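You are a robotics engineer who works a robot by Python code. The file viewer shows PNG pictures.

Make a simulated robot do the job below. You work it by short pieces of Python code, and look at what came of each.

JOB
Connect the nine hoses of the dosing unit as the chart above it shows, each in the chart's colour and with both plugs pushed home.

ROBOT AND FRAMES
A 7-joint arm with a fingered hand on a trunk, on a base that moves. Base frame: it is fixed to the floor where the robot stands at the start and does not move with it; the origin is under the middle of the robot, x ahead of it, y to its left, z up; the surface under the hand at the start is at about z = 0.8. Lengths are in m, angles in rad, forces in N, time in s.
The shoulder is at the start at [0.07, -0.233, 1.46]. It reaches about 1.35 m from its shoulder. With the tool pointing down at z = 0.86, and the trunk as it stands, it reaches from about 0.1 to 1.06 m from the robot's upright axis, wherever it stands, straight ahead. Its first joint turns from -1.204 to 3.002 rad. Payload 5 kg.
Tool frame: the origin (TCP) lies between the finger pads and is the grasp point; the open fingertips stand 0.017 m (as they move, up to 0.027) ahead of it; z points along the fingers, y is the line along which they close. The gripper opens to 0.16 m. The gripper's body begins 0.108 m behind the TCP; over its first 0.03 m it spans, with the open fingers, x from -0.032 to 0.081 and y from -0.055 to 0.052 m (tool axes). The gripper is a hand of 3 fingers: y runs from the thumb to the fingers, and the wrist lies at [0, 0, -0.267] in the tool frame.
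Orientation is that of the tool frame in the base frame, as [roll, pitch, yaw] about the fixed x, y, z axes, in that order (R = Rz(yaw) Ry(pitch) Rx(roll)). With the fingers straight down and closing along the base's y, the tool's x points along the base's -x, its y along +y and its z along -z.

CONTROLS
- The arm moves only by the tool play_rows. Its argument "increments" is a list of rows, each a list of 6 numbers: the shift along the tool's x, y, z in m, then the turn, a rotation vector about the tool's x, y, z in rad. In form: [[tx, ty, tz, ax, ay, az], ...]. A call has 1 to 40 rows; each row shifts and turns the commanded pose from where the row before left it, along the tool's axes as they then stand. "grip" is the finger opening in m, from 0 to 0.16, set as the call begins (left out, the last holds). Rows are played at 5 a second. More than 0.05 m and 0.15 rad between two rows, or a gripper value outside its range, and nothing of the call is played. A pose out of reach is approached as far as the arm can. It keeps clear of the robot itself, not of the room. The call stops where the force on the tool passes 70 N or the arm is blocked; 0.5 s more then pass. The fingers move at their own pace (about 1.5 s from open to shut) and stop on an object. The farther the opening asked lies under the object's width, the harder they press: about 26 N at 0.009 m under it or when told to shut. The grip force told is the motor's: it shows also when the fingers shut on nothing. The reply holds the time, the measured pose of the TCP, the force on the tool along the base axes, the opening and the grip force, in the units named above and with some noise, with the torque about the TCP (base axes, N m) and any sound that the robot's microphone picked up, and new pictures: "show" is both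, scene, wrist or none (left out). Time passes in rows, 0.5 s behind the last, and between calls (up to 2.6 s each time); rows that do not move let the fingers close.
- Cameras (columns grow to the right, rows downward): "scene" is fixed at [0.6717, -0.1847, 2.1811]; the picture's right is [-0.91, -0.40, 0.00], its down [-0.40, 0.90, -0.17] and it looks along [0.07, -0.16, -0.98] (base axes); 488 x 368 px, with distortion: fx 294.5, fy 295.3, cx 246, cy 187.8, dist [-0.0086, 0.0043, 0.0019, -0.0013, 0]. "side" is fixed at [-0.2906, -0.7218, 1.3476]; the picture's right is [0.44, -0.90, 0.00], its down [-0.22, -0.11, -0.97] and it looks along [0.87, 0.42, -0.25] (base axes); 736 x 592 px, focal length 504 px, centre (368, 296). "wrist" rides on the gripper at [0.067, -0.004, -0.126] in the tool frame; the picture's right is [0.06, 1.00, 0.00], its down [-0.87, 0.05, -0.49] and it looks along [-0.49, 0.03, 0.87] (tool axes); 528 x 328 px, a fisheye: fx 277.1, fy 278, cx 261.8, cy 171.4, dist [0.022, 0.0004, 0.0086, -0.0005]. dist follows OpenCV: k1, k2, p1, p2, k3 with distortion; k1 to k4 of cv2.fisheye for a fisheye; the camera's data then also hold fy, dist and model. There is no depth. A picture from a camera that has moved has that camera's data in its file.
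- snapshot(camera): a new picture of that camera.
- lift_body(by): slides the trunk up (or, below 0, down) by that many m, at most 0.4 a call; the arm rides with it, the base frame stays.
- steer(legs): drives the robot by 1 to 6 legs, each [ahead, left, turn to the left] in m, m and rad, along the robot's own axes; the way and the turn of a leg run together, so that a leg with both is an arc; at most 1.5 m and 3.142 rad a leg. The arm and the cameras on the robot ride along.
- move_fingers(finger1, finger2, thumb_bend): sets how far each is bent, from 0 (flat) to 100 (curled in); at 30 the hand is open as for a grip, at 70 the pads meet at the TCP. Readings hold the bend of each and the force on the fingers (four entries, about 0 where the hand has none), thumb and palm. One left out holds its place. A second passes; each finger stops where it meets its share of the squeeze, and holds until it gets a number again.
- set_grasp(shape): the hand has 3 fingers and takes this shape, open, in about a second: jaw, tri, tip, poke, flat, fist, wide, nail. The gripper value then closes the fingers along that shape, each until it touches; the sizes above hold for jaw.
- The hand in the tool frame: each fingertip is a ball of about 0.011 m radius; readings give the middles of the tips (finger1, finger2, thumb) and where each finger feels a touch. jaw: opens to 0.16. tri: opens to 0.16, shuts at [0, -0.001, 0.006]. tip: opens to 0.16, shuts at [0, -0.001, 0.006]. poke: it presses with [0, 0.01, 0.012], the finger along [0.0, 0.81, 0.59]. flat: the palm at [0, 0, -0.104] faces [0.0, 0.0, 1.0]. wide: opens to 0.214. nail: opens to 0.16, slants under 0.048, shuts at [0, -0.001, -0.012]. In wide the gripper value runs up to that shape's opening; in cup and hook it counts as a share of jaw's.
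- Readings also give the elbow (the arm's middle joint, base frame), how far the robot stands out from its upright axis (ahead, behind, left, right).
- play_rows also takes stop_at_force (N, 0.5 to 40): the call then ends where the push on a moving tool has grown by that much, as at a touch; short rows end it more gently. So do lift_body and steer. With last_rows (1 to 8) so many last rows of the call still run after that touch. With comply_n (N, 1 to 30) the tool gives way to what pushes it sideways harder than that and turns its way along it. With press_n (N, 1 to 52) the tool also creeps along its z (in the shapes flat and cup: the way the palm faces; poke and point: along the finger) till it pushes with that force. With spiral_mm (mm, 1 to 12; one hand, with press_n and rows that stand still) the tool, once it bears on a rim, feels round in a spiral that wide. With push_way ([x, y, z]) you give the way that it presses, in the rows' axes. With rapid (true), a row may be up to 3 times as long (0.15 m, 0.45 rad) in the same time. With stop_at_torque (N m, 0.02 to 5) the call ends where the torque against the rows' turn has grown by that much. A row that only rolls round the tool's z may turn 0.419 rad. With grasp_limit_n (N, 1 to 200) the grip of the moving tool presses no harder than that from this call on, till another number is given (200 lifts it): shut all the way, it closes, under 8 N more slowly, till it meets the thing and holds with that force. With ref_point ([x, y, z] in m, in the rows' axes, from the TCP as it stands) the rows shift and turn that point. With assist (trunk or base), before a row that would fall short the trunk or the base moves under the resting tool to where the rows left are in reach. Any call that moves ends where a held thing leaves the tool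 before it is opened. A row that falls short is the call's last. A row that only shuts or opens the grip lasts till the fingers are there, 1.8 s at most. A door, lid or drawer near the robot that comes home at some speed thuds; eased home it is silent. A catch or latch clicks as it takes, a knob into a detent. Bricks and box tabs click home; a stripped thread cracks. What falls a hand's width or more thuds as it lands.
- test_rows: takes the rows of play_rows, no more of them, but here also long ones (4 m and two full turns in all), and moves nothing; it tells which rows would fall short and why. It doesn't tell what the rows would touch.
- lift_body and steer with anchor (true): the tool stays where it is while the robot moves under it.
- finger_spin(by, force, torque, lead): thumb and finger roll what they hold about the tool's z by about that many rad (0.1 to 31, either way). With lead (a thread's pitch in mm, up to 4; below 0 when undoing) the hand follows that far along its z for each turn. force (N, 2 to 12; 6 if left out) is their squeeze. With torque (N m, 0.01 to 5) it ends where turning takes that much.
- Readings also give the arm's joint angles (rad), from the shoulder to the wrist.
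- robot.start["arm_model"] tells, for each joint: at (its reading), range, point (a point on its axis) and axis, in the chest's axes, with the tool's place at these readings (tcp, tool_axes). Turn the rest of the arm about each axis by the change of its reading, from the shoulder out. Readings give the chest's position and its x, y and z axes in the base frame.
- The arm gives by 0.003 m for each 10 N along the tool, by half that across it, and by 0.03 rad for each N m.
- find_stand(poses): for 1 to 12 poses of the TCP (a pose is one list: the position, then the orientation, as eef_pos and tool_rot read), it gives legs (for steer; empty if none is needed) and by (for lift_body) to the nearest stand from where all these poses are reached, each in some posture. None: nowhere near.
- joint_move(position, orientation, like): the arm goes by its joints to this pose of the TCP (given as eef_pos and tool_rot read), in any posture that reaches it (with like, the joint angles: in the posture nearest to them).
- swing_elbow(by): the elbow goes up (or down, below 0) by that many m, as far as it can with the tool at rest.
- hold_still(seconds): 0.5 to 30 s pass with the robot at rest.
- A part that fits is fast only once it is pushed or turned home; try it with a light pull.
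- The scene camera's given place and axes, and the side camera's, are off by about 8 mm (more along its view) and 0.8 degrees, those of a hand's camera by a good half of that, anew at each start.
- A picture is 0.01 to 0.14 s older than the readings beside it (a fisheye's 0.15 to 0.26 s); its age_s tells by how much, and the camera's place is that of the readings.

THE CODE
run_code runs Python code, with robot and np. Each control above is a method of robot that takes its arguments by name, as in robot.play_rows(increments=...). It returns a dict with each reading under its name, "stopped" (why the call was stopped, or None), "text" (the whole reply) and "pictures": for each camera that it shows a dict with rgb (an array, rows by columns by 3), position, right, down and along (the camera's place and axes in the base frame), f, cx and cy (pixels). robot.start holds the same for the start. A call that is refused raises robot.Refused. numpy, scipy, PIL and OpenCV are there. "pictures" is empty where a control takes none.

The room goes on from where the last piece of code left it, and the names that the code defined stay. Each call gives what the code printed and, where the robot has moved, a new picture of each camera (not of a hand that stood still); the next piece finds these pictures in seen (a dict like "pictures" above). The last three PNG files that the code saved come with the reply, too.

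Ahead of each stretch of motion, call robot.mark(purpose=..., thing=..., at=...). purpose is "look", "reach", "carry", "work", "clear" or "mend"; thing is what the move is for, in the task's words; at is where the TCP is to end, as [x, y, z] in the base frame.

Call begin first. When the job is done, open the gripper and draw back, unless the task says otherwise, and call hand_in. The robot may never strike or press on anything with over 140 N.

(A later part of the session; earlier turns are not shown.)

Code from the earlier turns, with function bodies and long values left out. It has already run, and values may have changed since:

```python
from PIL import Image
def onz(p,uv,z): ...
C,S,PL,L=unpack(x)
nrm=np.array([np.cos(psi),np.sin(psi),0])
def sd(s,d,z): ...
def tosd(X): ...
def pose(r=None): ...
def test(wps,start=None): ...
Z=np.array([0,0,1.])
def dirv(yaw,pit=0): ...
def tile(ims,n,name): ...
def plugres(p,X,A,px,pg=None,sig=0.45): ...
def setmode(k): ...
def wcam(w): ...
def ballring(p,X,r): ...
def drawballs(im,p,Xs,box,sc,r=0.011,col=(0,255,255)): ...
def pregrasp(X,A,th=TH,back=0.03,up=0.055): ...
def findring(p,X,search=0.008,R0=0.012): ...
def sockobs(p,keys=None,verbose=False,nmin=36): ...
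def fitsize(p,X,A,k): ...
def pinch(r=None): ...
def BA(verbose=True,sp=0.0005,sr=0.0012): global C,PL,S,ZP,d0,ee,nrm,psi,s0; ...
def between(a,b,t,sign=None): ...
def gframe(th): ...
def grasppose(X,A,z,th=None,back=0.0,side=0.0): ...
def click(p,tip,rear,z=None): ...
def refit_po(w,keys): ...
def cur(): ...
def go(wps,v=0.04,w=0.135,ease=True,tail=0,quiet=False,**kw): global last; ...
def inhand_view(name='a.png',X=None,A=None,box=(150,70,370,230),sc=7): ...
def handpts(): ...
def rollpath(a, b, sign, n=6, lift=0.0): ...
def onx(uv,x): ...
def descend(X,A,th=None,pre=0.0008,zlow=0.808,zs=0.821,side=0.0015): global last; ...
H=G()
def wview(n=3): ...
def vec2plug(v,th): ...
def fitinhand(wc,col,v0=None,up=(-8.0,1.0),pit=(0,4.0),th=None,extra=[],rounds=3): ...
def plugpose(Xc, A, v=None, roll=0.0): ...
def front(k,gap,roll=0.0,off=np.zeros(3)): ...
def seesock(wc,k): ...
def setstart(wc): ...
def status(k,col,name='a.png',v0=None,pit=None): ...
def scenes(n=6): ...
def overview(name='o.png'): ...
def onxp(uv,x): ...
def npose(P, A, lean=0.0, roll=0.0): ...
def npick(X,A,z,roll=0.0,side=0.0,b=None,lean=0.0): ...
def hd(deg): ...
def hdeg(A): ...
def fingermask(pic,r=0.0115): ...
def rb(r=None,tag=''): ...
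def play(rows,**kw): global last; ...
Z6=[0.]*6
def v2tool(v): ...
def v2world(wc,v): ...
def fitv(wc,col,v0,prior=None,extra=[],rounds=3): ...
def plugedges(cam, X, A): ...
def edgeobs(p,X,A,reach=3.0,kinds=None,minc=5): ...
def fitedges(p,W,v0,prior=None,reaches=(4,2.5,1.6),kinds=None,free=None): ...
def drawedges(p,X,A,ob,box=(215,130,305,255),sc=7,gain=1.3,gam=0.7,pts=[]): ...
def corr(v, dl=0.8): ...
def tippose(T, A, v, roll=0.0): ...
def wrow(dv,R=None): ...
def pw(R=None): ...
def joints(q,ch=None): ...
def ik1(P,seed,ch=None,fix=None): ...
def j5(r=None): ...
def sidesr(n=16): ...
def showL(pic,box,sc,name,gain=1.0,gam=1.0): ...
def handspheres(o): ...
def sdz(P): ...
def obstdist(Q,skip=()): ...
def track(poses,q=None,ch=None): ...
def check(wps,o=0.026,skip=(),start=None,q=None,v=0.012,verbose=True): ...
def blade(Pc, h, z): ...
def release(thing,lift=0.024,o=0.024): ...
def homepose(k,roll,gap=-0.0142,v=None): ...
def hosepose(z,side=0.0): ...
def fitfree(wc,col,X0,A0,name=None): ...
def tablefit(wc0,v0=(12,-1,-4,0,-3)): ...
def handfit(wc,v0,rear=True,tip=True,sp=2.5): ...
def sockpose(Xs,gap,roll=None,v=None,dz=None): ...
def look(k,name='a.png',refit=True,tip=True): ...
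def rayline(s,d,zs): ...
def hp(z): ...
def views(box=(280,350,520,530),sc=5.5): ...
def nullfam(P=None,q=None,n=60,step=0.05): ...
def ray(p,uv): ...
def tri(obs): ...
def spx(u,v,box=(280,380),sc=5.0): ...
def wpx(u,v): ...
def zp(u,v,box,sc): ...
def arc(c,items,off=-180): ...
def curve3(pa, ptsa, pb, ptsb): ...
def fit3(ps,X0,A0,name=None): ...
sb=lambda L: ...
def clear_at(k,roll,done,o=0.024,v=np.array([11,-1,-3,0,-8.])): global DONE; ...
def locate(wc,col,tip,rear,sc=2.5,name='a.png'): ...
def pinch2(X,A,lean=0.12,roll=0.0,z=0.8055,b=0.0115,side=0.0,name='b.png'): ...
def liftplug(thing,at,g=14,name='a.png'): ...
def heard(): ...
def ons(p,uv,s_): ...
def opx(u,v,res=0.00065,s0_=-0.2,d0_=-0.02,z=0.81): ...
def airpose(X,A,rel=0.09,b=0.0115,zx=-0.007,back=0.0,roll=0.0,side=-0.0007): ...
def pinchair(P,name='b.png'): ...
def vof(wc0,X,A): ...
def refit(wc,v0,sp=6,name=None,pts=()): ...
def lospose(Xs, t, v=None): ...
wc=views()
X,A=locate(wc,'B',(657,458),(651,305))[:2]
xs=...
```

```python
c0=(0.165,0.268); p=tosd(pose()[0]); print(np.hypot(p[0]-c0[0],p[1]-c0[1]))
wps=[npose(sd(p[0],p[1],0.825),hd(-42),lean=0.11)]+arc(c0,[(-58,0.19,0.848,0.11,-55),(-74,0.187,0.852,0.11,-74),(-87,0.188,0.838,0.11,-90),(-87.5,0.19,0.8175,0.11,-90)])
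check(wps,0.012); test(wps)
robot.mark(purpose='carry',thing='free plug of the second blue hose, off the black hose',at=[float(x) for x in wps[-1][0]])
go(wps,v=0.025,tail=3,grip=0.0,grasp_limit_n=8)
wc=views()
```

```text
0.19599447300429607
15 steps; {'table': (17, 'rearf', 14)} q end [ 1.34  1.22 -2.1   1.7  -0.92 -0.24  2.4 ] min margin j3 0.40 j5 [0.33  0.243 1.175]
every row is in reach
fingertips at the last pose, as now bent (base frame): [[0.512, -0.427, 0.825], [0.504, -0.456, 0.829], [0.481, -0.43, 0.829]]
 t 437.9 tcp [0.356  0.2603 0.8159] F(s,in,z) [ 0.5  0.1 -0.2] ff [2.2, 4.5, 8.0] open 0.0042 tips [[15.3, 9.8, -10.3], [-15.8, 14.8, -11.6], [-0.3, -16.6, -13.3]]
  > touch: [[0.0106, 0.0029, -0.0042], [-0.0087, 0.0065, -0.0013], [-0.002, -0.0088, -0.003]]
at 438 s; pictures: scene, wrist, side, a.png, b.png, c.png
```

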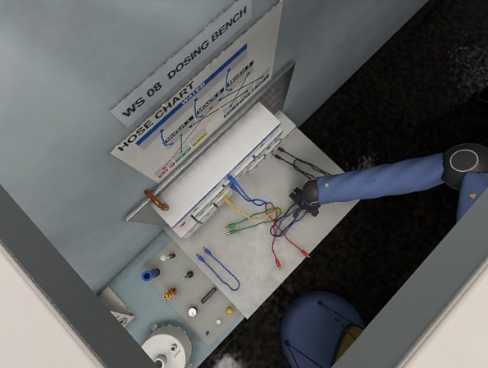

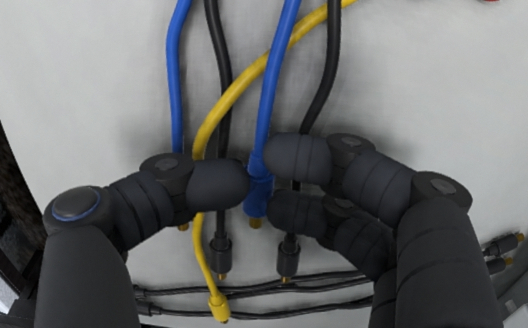

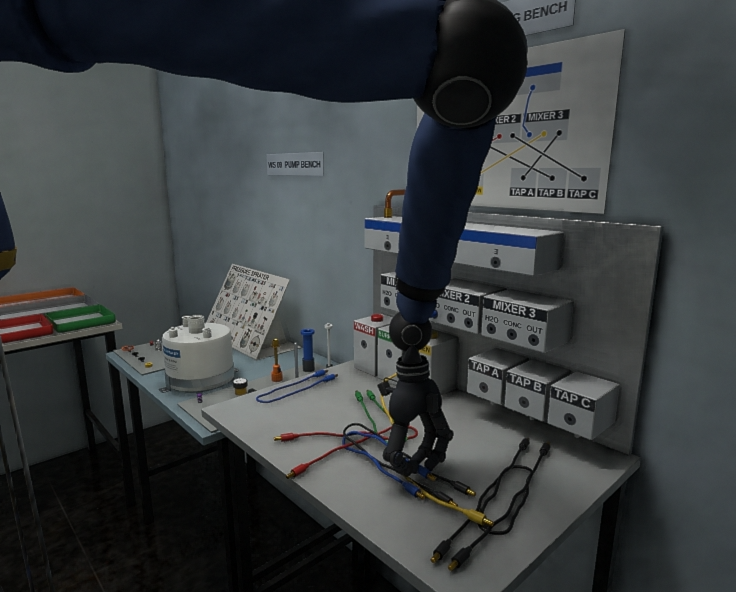

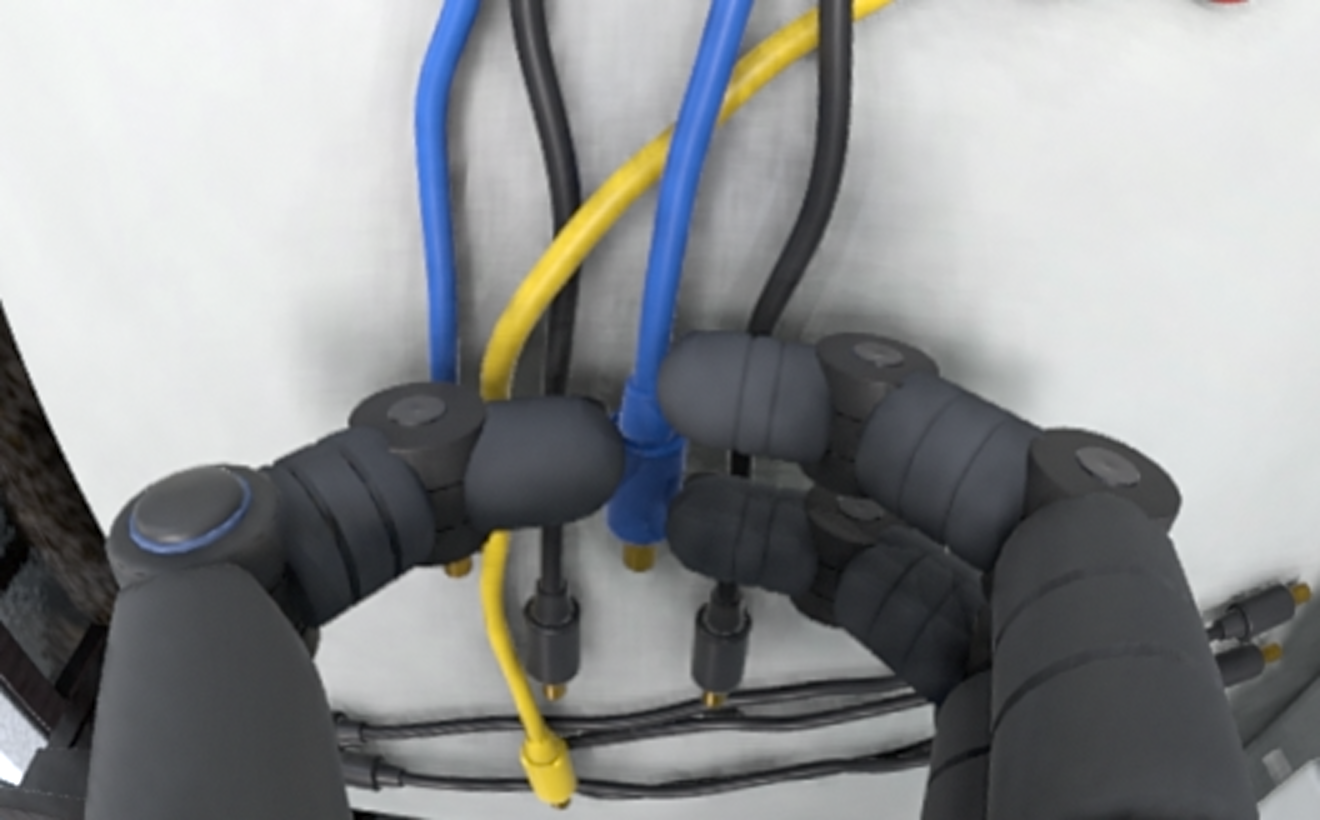

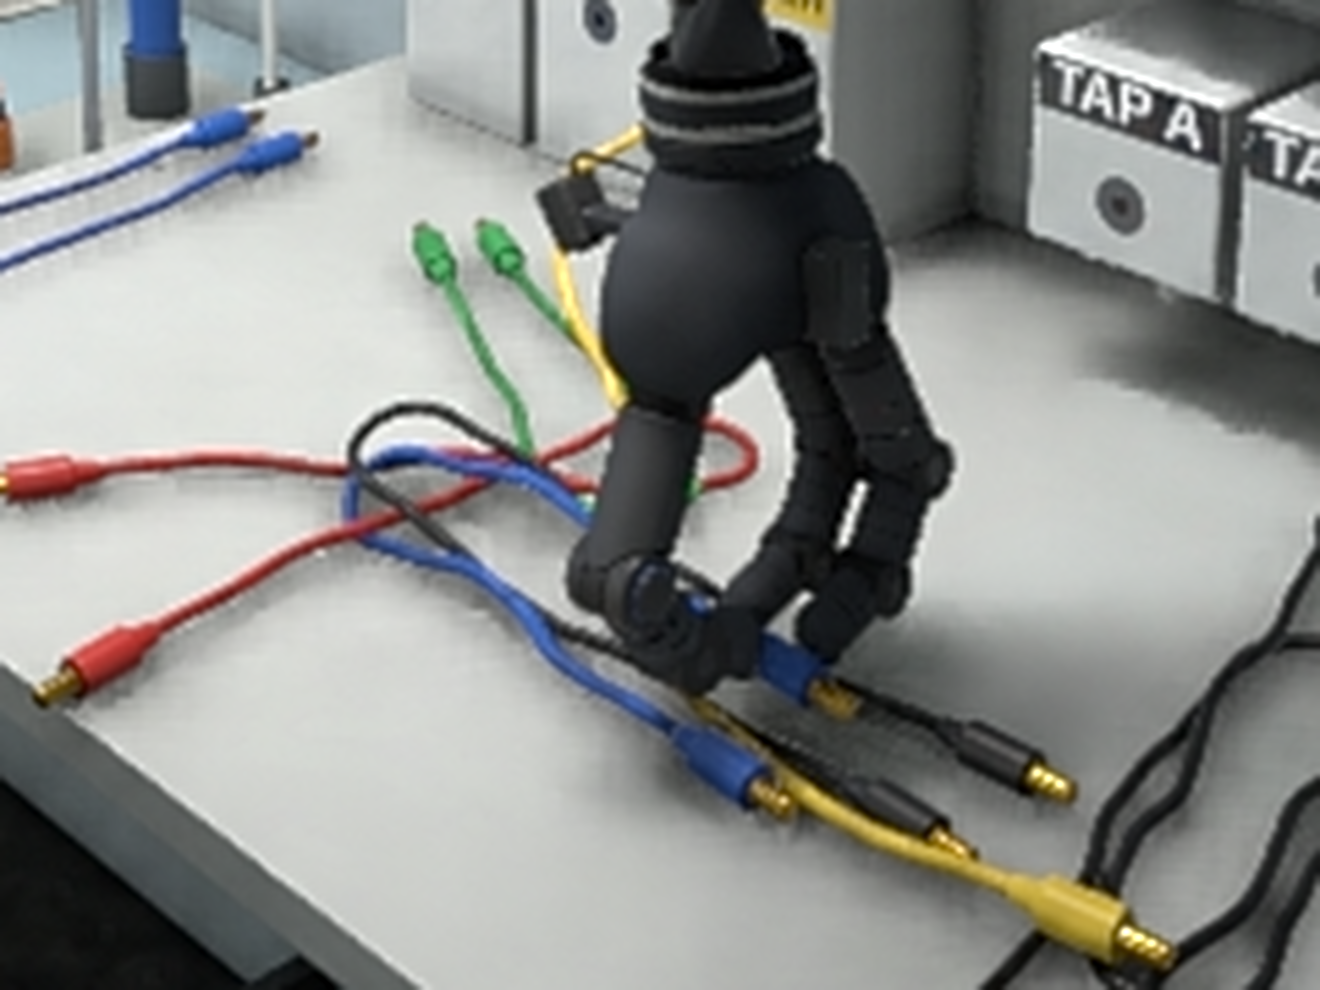

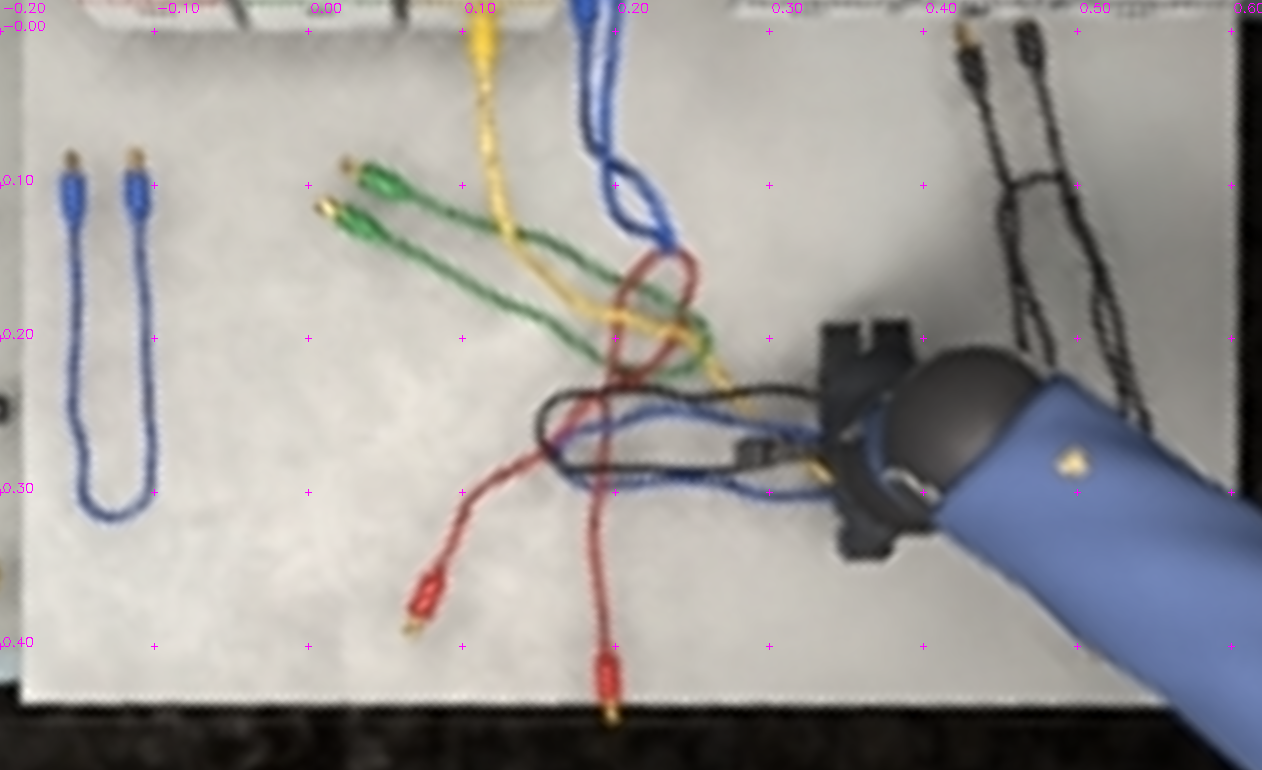

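```python
robot.mark(purpose='clear',thing='free plug of the second blue hose',at=[float(x) for x in sd(0.36,0.26,0.84)])
play([wrow(-Z*0.001),Z6,Z6],grip=0.023)
X=sd(0.4338,0.236,ZP); A=hd(-88)
P=npick(X,A,0.838,b=0.0115,lean=0.11,roll=-0.13)
wps=[npose(sd(0.362,0.26,0.838),hd(-90),lean=0.11),P]
robot.mark(purpose='reach',thing='plug of the first black hose',at=[float(x) for x in P[0]])
go(wps,v=0.025,tail=3)
wc=views()
```

```text
t 438.9 tcp [0.3542 0.2593 0.8147] F(s,in,z) [ 0.1 -0.2 -0. ] ff [0.0, 0.0, 0.1] open 0.0223 tips [[15.5, 21.3, -11.7], [-15.1, 22.0, -12.7], [-0.2, -24.0, -12.8]]
 t 440.9 tcp [0.4233 0.2378 0.8376] F(s,in,z) [ 0.1 -0.1 -0. ] ff [0.0, 0.0, 0.1] open 0.0226 tips [[15.5, 21.3, -11.7], [-15.1, 22.0, -12.7], [-0.2, -24.0, -12.8]]
at 441 s; pictures: scene, wrist, side, a.png, b.png, c.png
```

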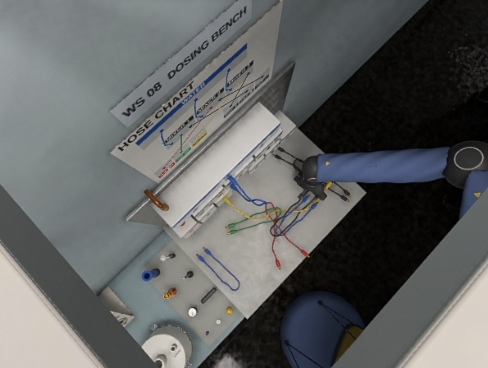

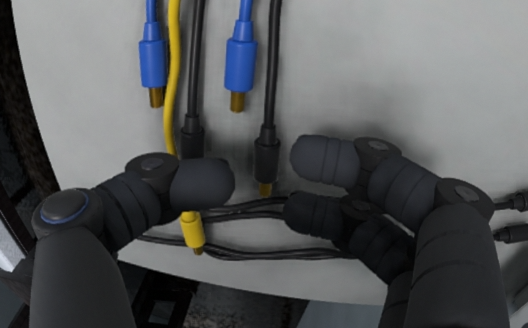

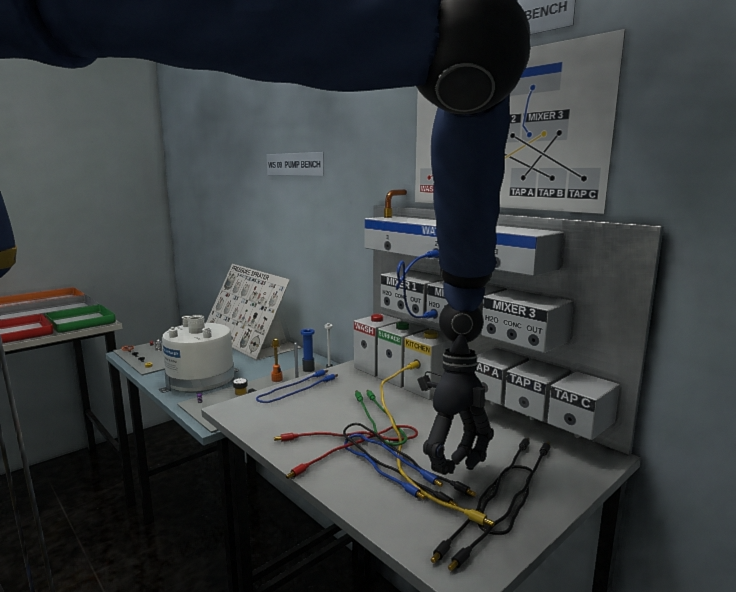

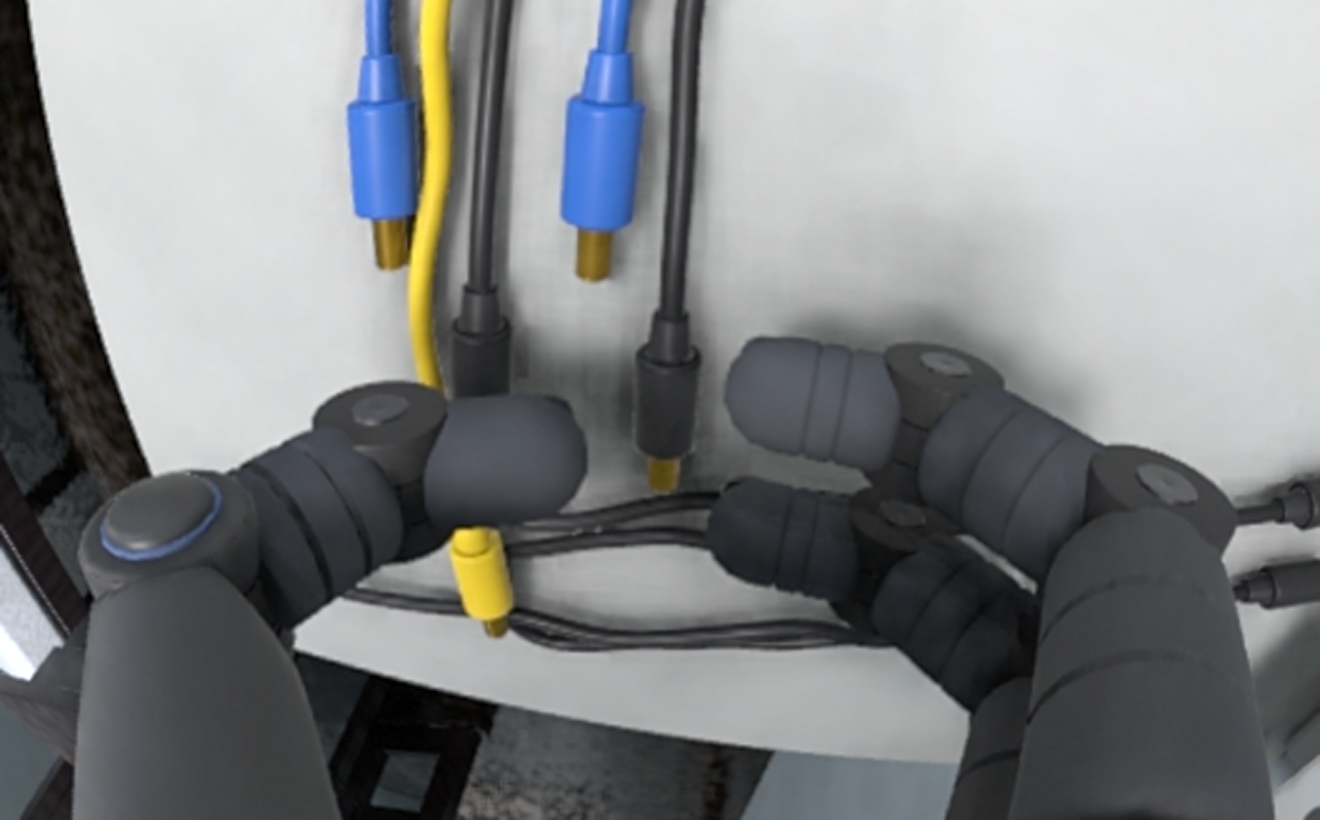

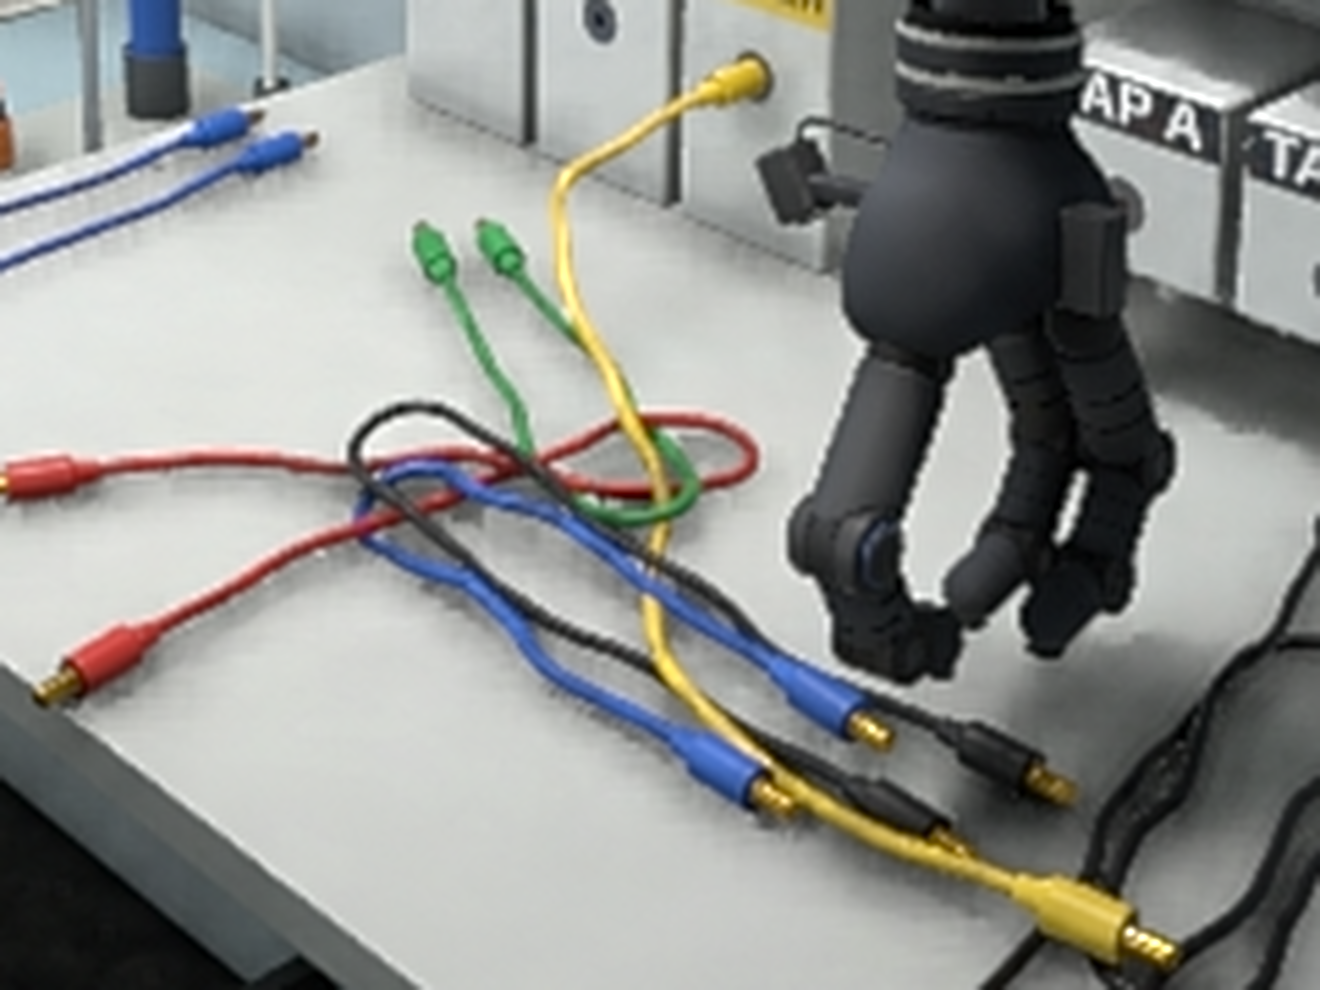

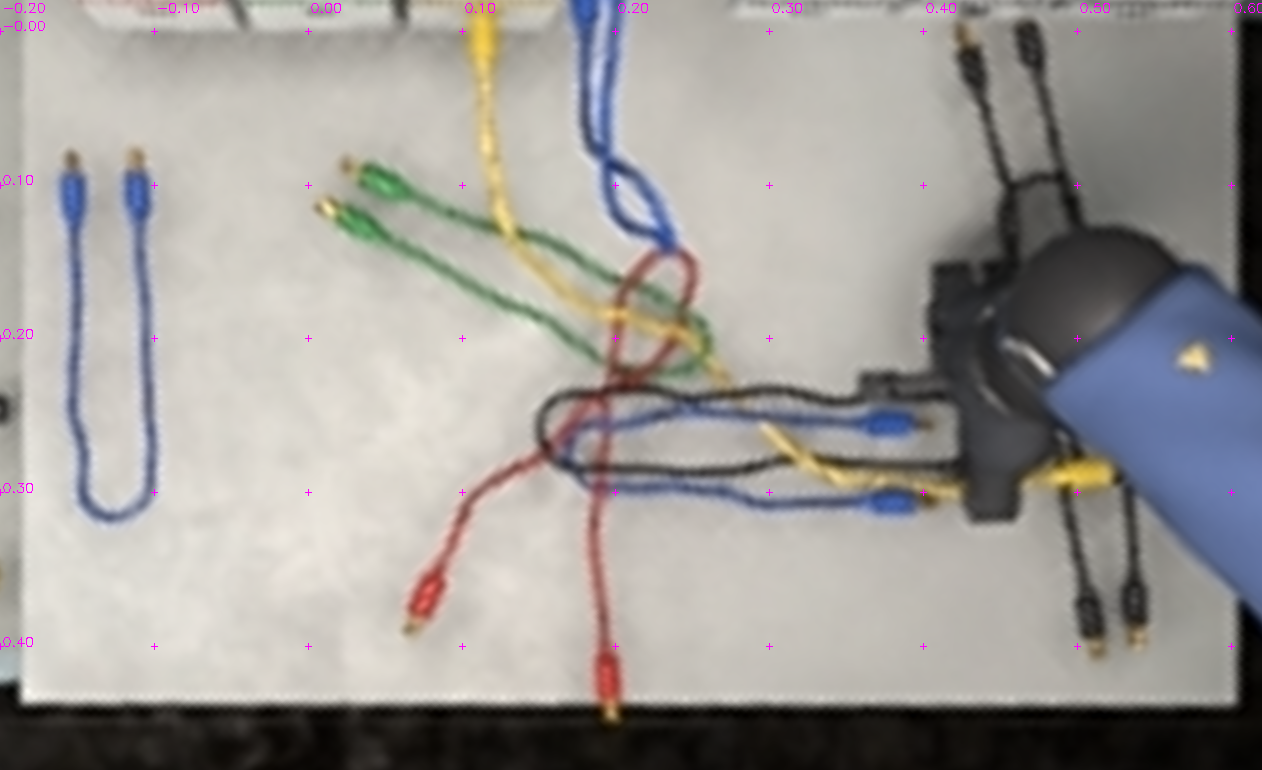

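```python
X,A=locate(wc,'K',(663,482),(671,320))
setstart(wc); wc0=pinch2(X,A,lean=0.11,roll=-0.12,z=0.8052,b=0.0125,side=0.0005)
print(H.v)
```

```text
fit [0.4346 0.2367 0.8085] -85.6 pitch 0.2 vs area fit [0.2 0.4 0. ] 1.6 res 0.42 66 in tool [-8.1  4.9 29.9]
 t 442.8 tcp [0.4229 0.2365 0.8065] F(s,in,z) [ 0.3  0.6 -0.2] ff [0.0, 0.1, 0.0] open 0.0226 tips [[15.5, 21.3, -11.7], [-15.1, 22.0, -12.7], [-0.2, -24.0, -12.8]]
 t 444.3 tcp [0.4227 0.2364 0.807 ] F(s,in,z) [-0.  -0.   0.3] ff [0.1, 3.7, 4.5] open 0.0048 tips [[15.0, 10.1, -12.7], [-14.6, 15.1, -11.7], [0.2, -16.2, -12.2]]
  > touch: [-, [-0.0106, 0.0076, -0.0002], [-0.0051, -0.0084, -0.0019]]
 t 444.8 tcp [0.4228 0.2363 0.807 ] F(s,in,z) [ 0.3 -0.4  1.4] ff [0.0, 3.7, 5.0] open 0.0048 tips [[15.0, 10.1, -12.7], [-14.6, 15.1, -11.7], [0.2, -16.2, -12.2]]
  > touch: [-, [-0.011, 0.008, -0.0007], [-0.0051, -0.0084, -0.0019]]
 t 445.3 tcp [0.4228 0.2363 0.807 ] F(s,in,z) [ 0.4 -0.   1. ] ff [0.1, 3.7, 4.9] open 0.0048 tips [[15.0, 10.1, -12.7], [-14.6, 15.1, -11.7], [0.2, -16.2, -12.2]]
  > touch: [-, [-0.0101, 0.0075, -0.0011], [-0.005, -0.0089, -0.0027]]
 t 445.8 tcp [0.4228 0.2363 0.807 ] F(s,in,z) [-0.3 -0.4  1. ] ff [0.1, 3.8, 4.9] open 0.0048 tips [[15.0, 10.1, -12.7], [-14.6, 15.1, -11.7], [0.2, -16.2, -12.2]]
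  > touch: [-, [-0.0099, 0.0084, -0.0012], [-0.0041, -0.0079, -0.002]]
on bench v [12.8  0.6 -1.1 -1.2 -4.7] world pitch 1.5 res 0.39 40
[12.7636  0.6249 -1.1214 -1.1647 -4.6869]
at 446 s; pictures: scene, wrist, side, a.png, b.png
```

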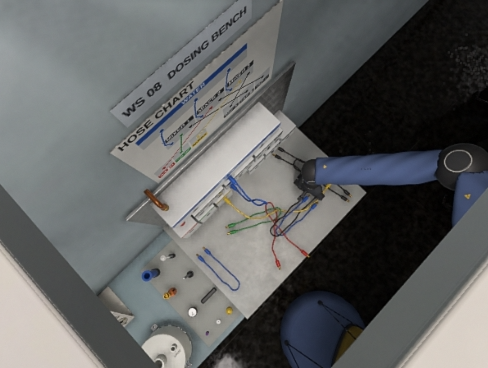

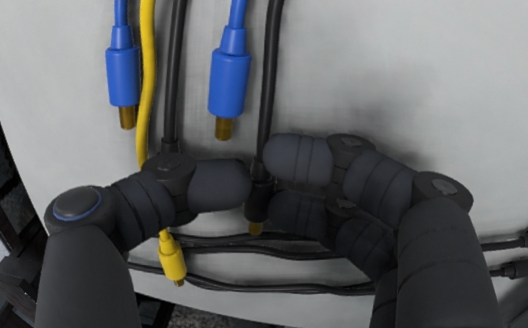

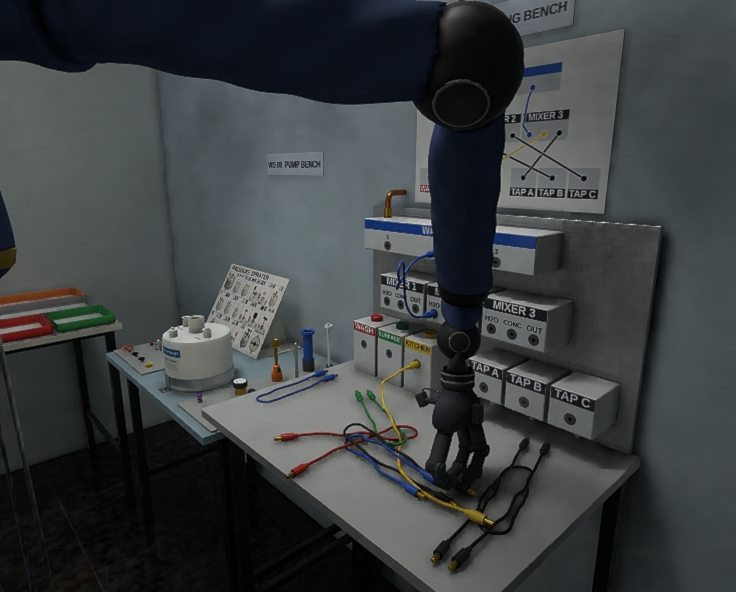

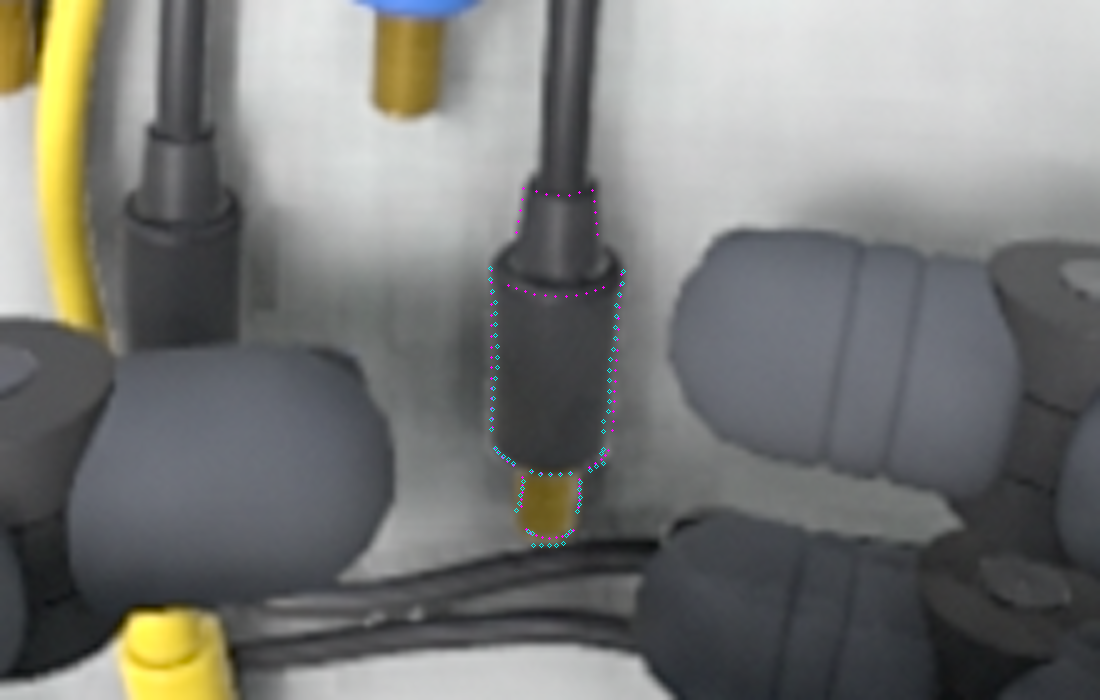

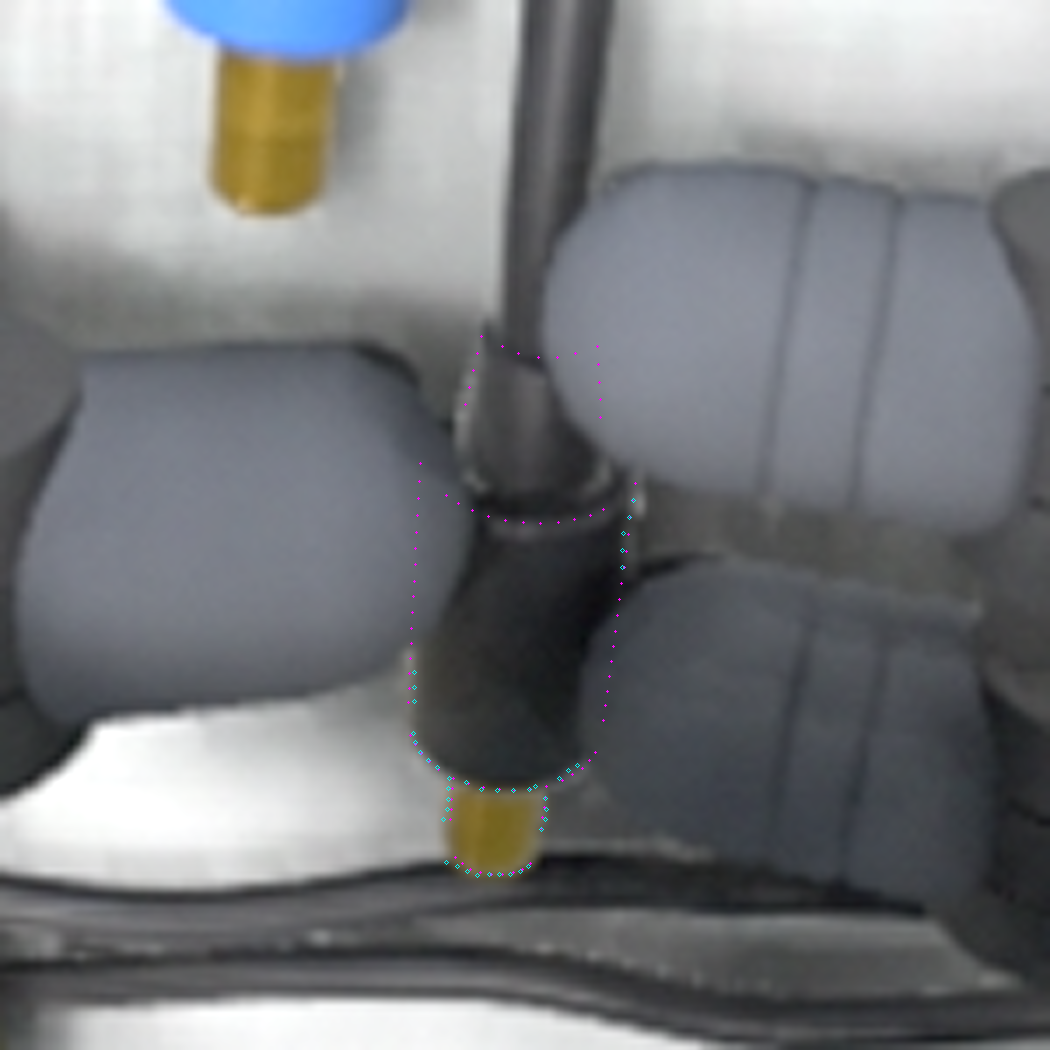

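```python
robot.mark(purpose='mend',thing='grip on the black plug',at=[float(x) for x in pose()[0]+A*0.0025])
play([Z6,wrow(A*0.0028),Z6],grip=0.014)
play([Z6]*4,grip=0.0,grasp_limit_n=5)
wc0=wview(); u,ob=tablefit(wc0); H.v=u
Image.fromarray(drawedges(wc0,*v2world(wc0,u),ob,box=(185,110,335,260),sc=7,gain=1.6)).save('b.png')
```

```text
t 447.2 tcp [0.4256 0.2352 0.8058] F(s,in,z) [ 0.4 -0.   0.8] ff [0.0, 0.1, 0.0] open 0.0127 tips [[15.3, 17.3, -11.0], [-15.1, 17.5, -12.3], [-0.3, -19.0, -12.5]]
 t 448.4 tcp [0.4254 0.2353 0.8058] F(s,in,z) [0.1 0.2 0.2] ff [1.1, 3.2, 4.4] open 0.0062 tips [[15.9, 12.3, -12.1], [-14.9, 15.0, -10.9], [-0.3, -16.1, -13.2]]
  > touch: [[0.0086, 0.005, -0.0029], [-0.0118, 0.0081, -0.0011], [-0.0035, -0.0072, -0.002]]
on bench v [10.4  1.  -2.   0.1 -3.7] world pitch 2.3 res 0.22 37
at 448 s; pictures: scene, wrist, side, b.png
```

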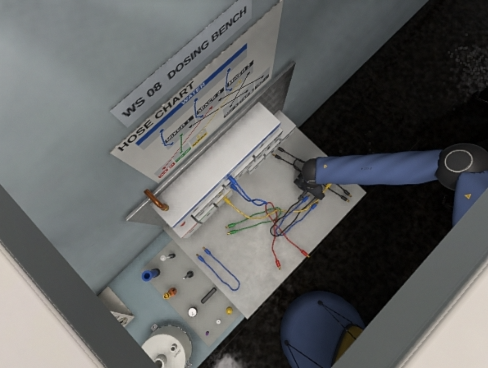

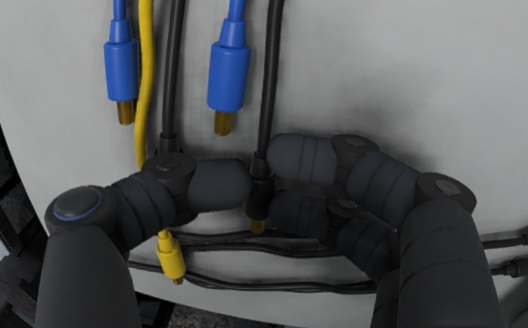

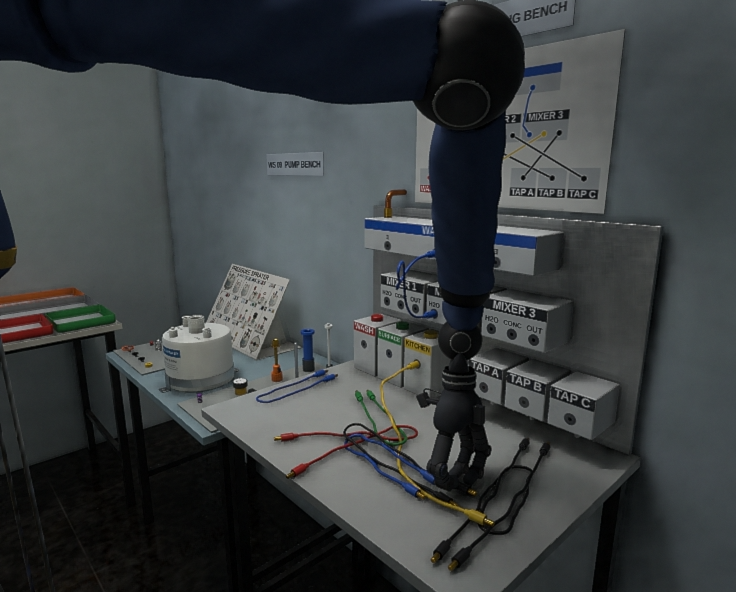

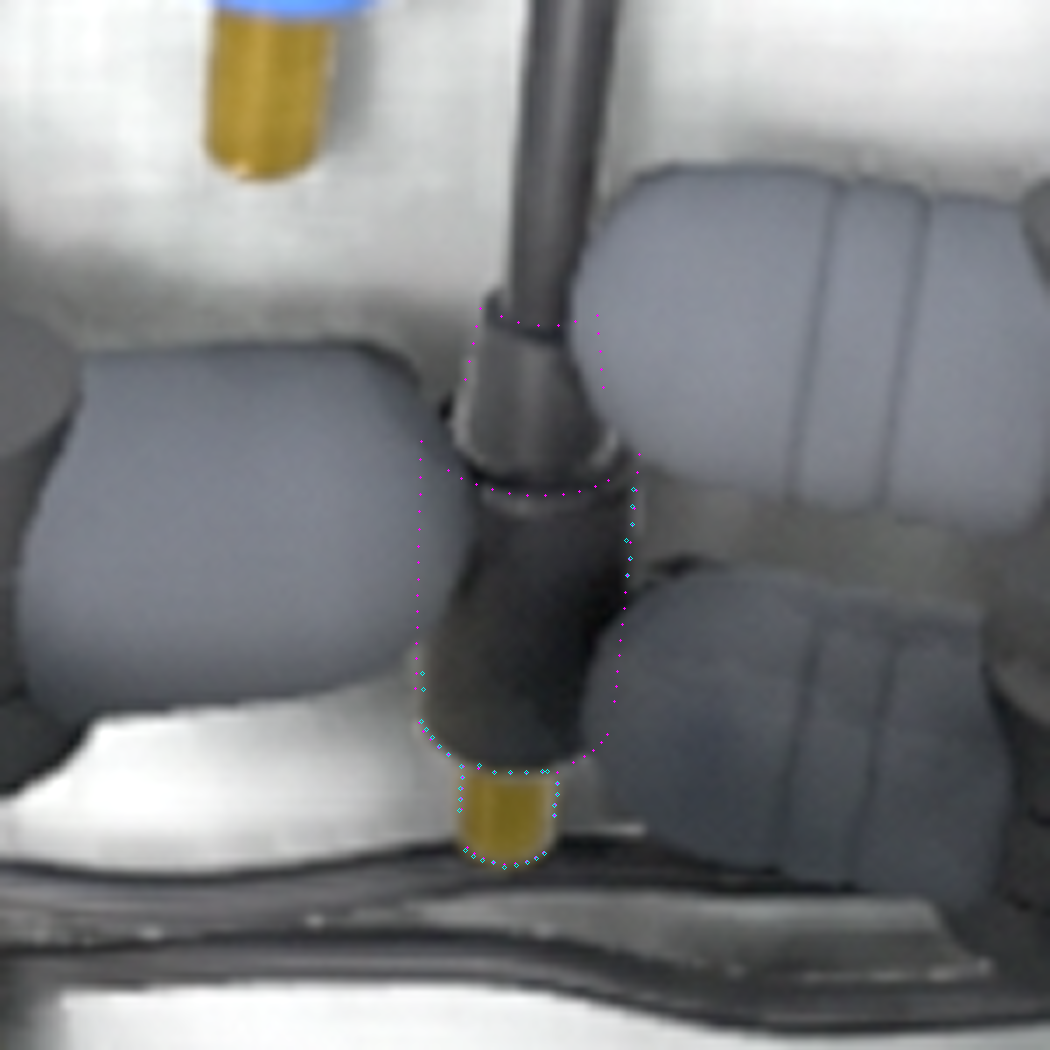

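```python
H.roll=-0.12
wps=[npose(sd(0.41,0.237,0.90),hd(-84),lean=0.2,roll=-0.1),npose(sd(0.37,0.245,1.02),hd(-75),lean=0.45,roll=-0.05),npose(sd(0.35,0.255,1.14),hd(-65),lean=0.6)]
check(wps,0.006); test(wps)
robot.mark(purpose='carry',thing='first black hose, out of the pile and to MIXER 1 OUT',at=[float(x) for x in S['M1O']-nrm*0.04])
play([wrow(Z*0.004),wrow(Z*0.008),wrow(Z*0.010)])
go(wps,v=0.025,tail=3,grip=0.0,grasp_limit_n=12)
wc=views((280,200,560,560),3.6); v=refit(wc,H.v)
```

```text
29 steps; {'table': (15, 'rearf', 0)} q end [ 1.77  1.2  -2.05  2.14 -1.78 -0.47  2.57] min margin j5 -0.32 j5 [0.173 0.299 1.443]
would fall short: row 3 (row 3: joint 3, 5 at its end (1 is at the shoulder); short by 0.029 m and 0.052 rad; another posture of the arm reaches the last pose; with assist the robot looks for a place from which the rows are in reach)
fingertips at the last pose, as now bent (base frame): [[0.513, -0.413, 1.141], [0.518, -0.438, 1.157], [0.486, -0.427, 1.15]]
 t 449.5 tcp [0.4242 0.2371 0.8282] F(s,in,z) [-0.  -0.2  0.5] ff [1.1, 3.2, 4.3] open 0.0061 tips [[15.9, 12.3, -12.1], [-14.9, 15.0, -10.9], [-0.3, -16.1, -13.2]]
  > touch: [[0.0089, 0.0047, -0.0023], [-0.0116, 0.0082, -0.0014], [-0.0045, -0.0069, -0.0021]]
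 t 453.3 tcp [0.351  0.2523 1.1114] F(s,in,z) [-0.5  1.1 -1.2] ff [3.8, 6.4, 10.2] open 0.0049 tips [[15.9, 12.3, -12.1], [-14.9, 15.0, -10.9], [0.1, -14.9, -12.0]]
  > touch: [[0.0086, 0.0051, -0.0021], [-0.0131, 0.0084, -0.0015], [-0.0033, -0.0066, -0.0018]]
  > out of reach, approached as far as the arm can: row 14 (row 14: joint 3, 5 at its end (1 is at the shoulder); short by 0.005 m and 0.017 rad)
refit [10.4  1.3 -2.2 -1.1 -5.4] score 42.6 {0: (8, -0.1), 1: (6, -0.24), 2: (4, -0.08), 3: (5, 0.34), 4: (10, -0.05), 5: (9, 0.24)}
at 453 s; pictures: scene, wrist, side, a.png, b.png, c.png
```

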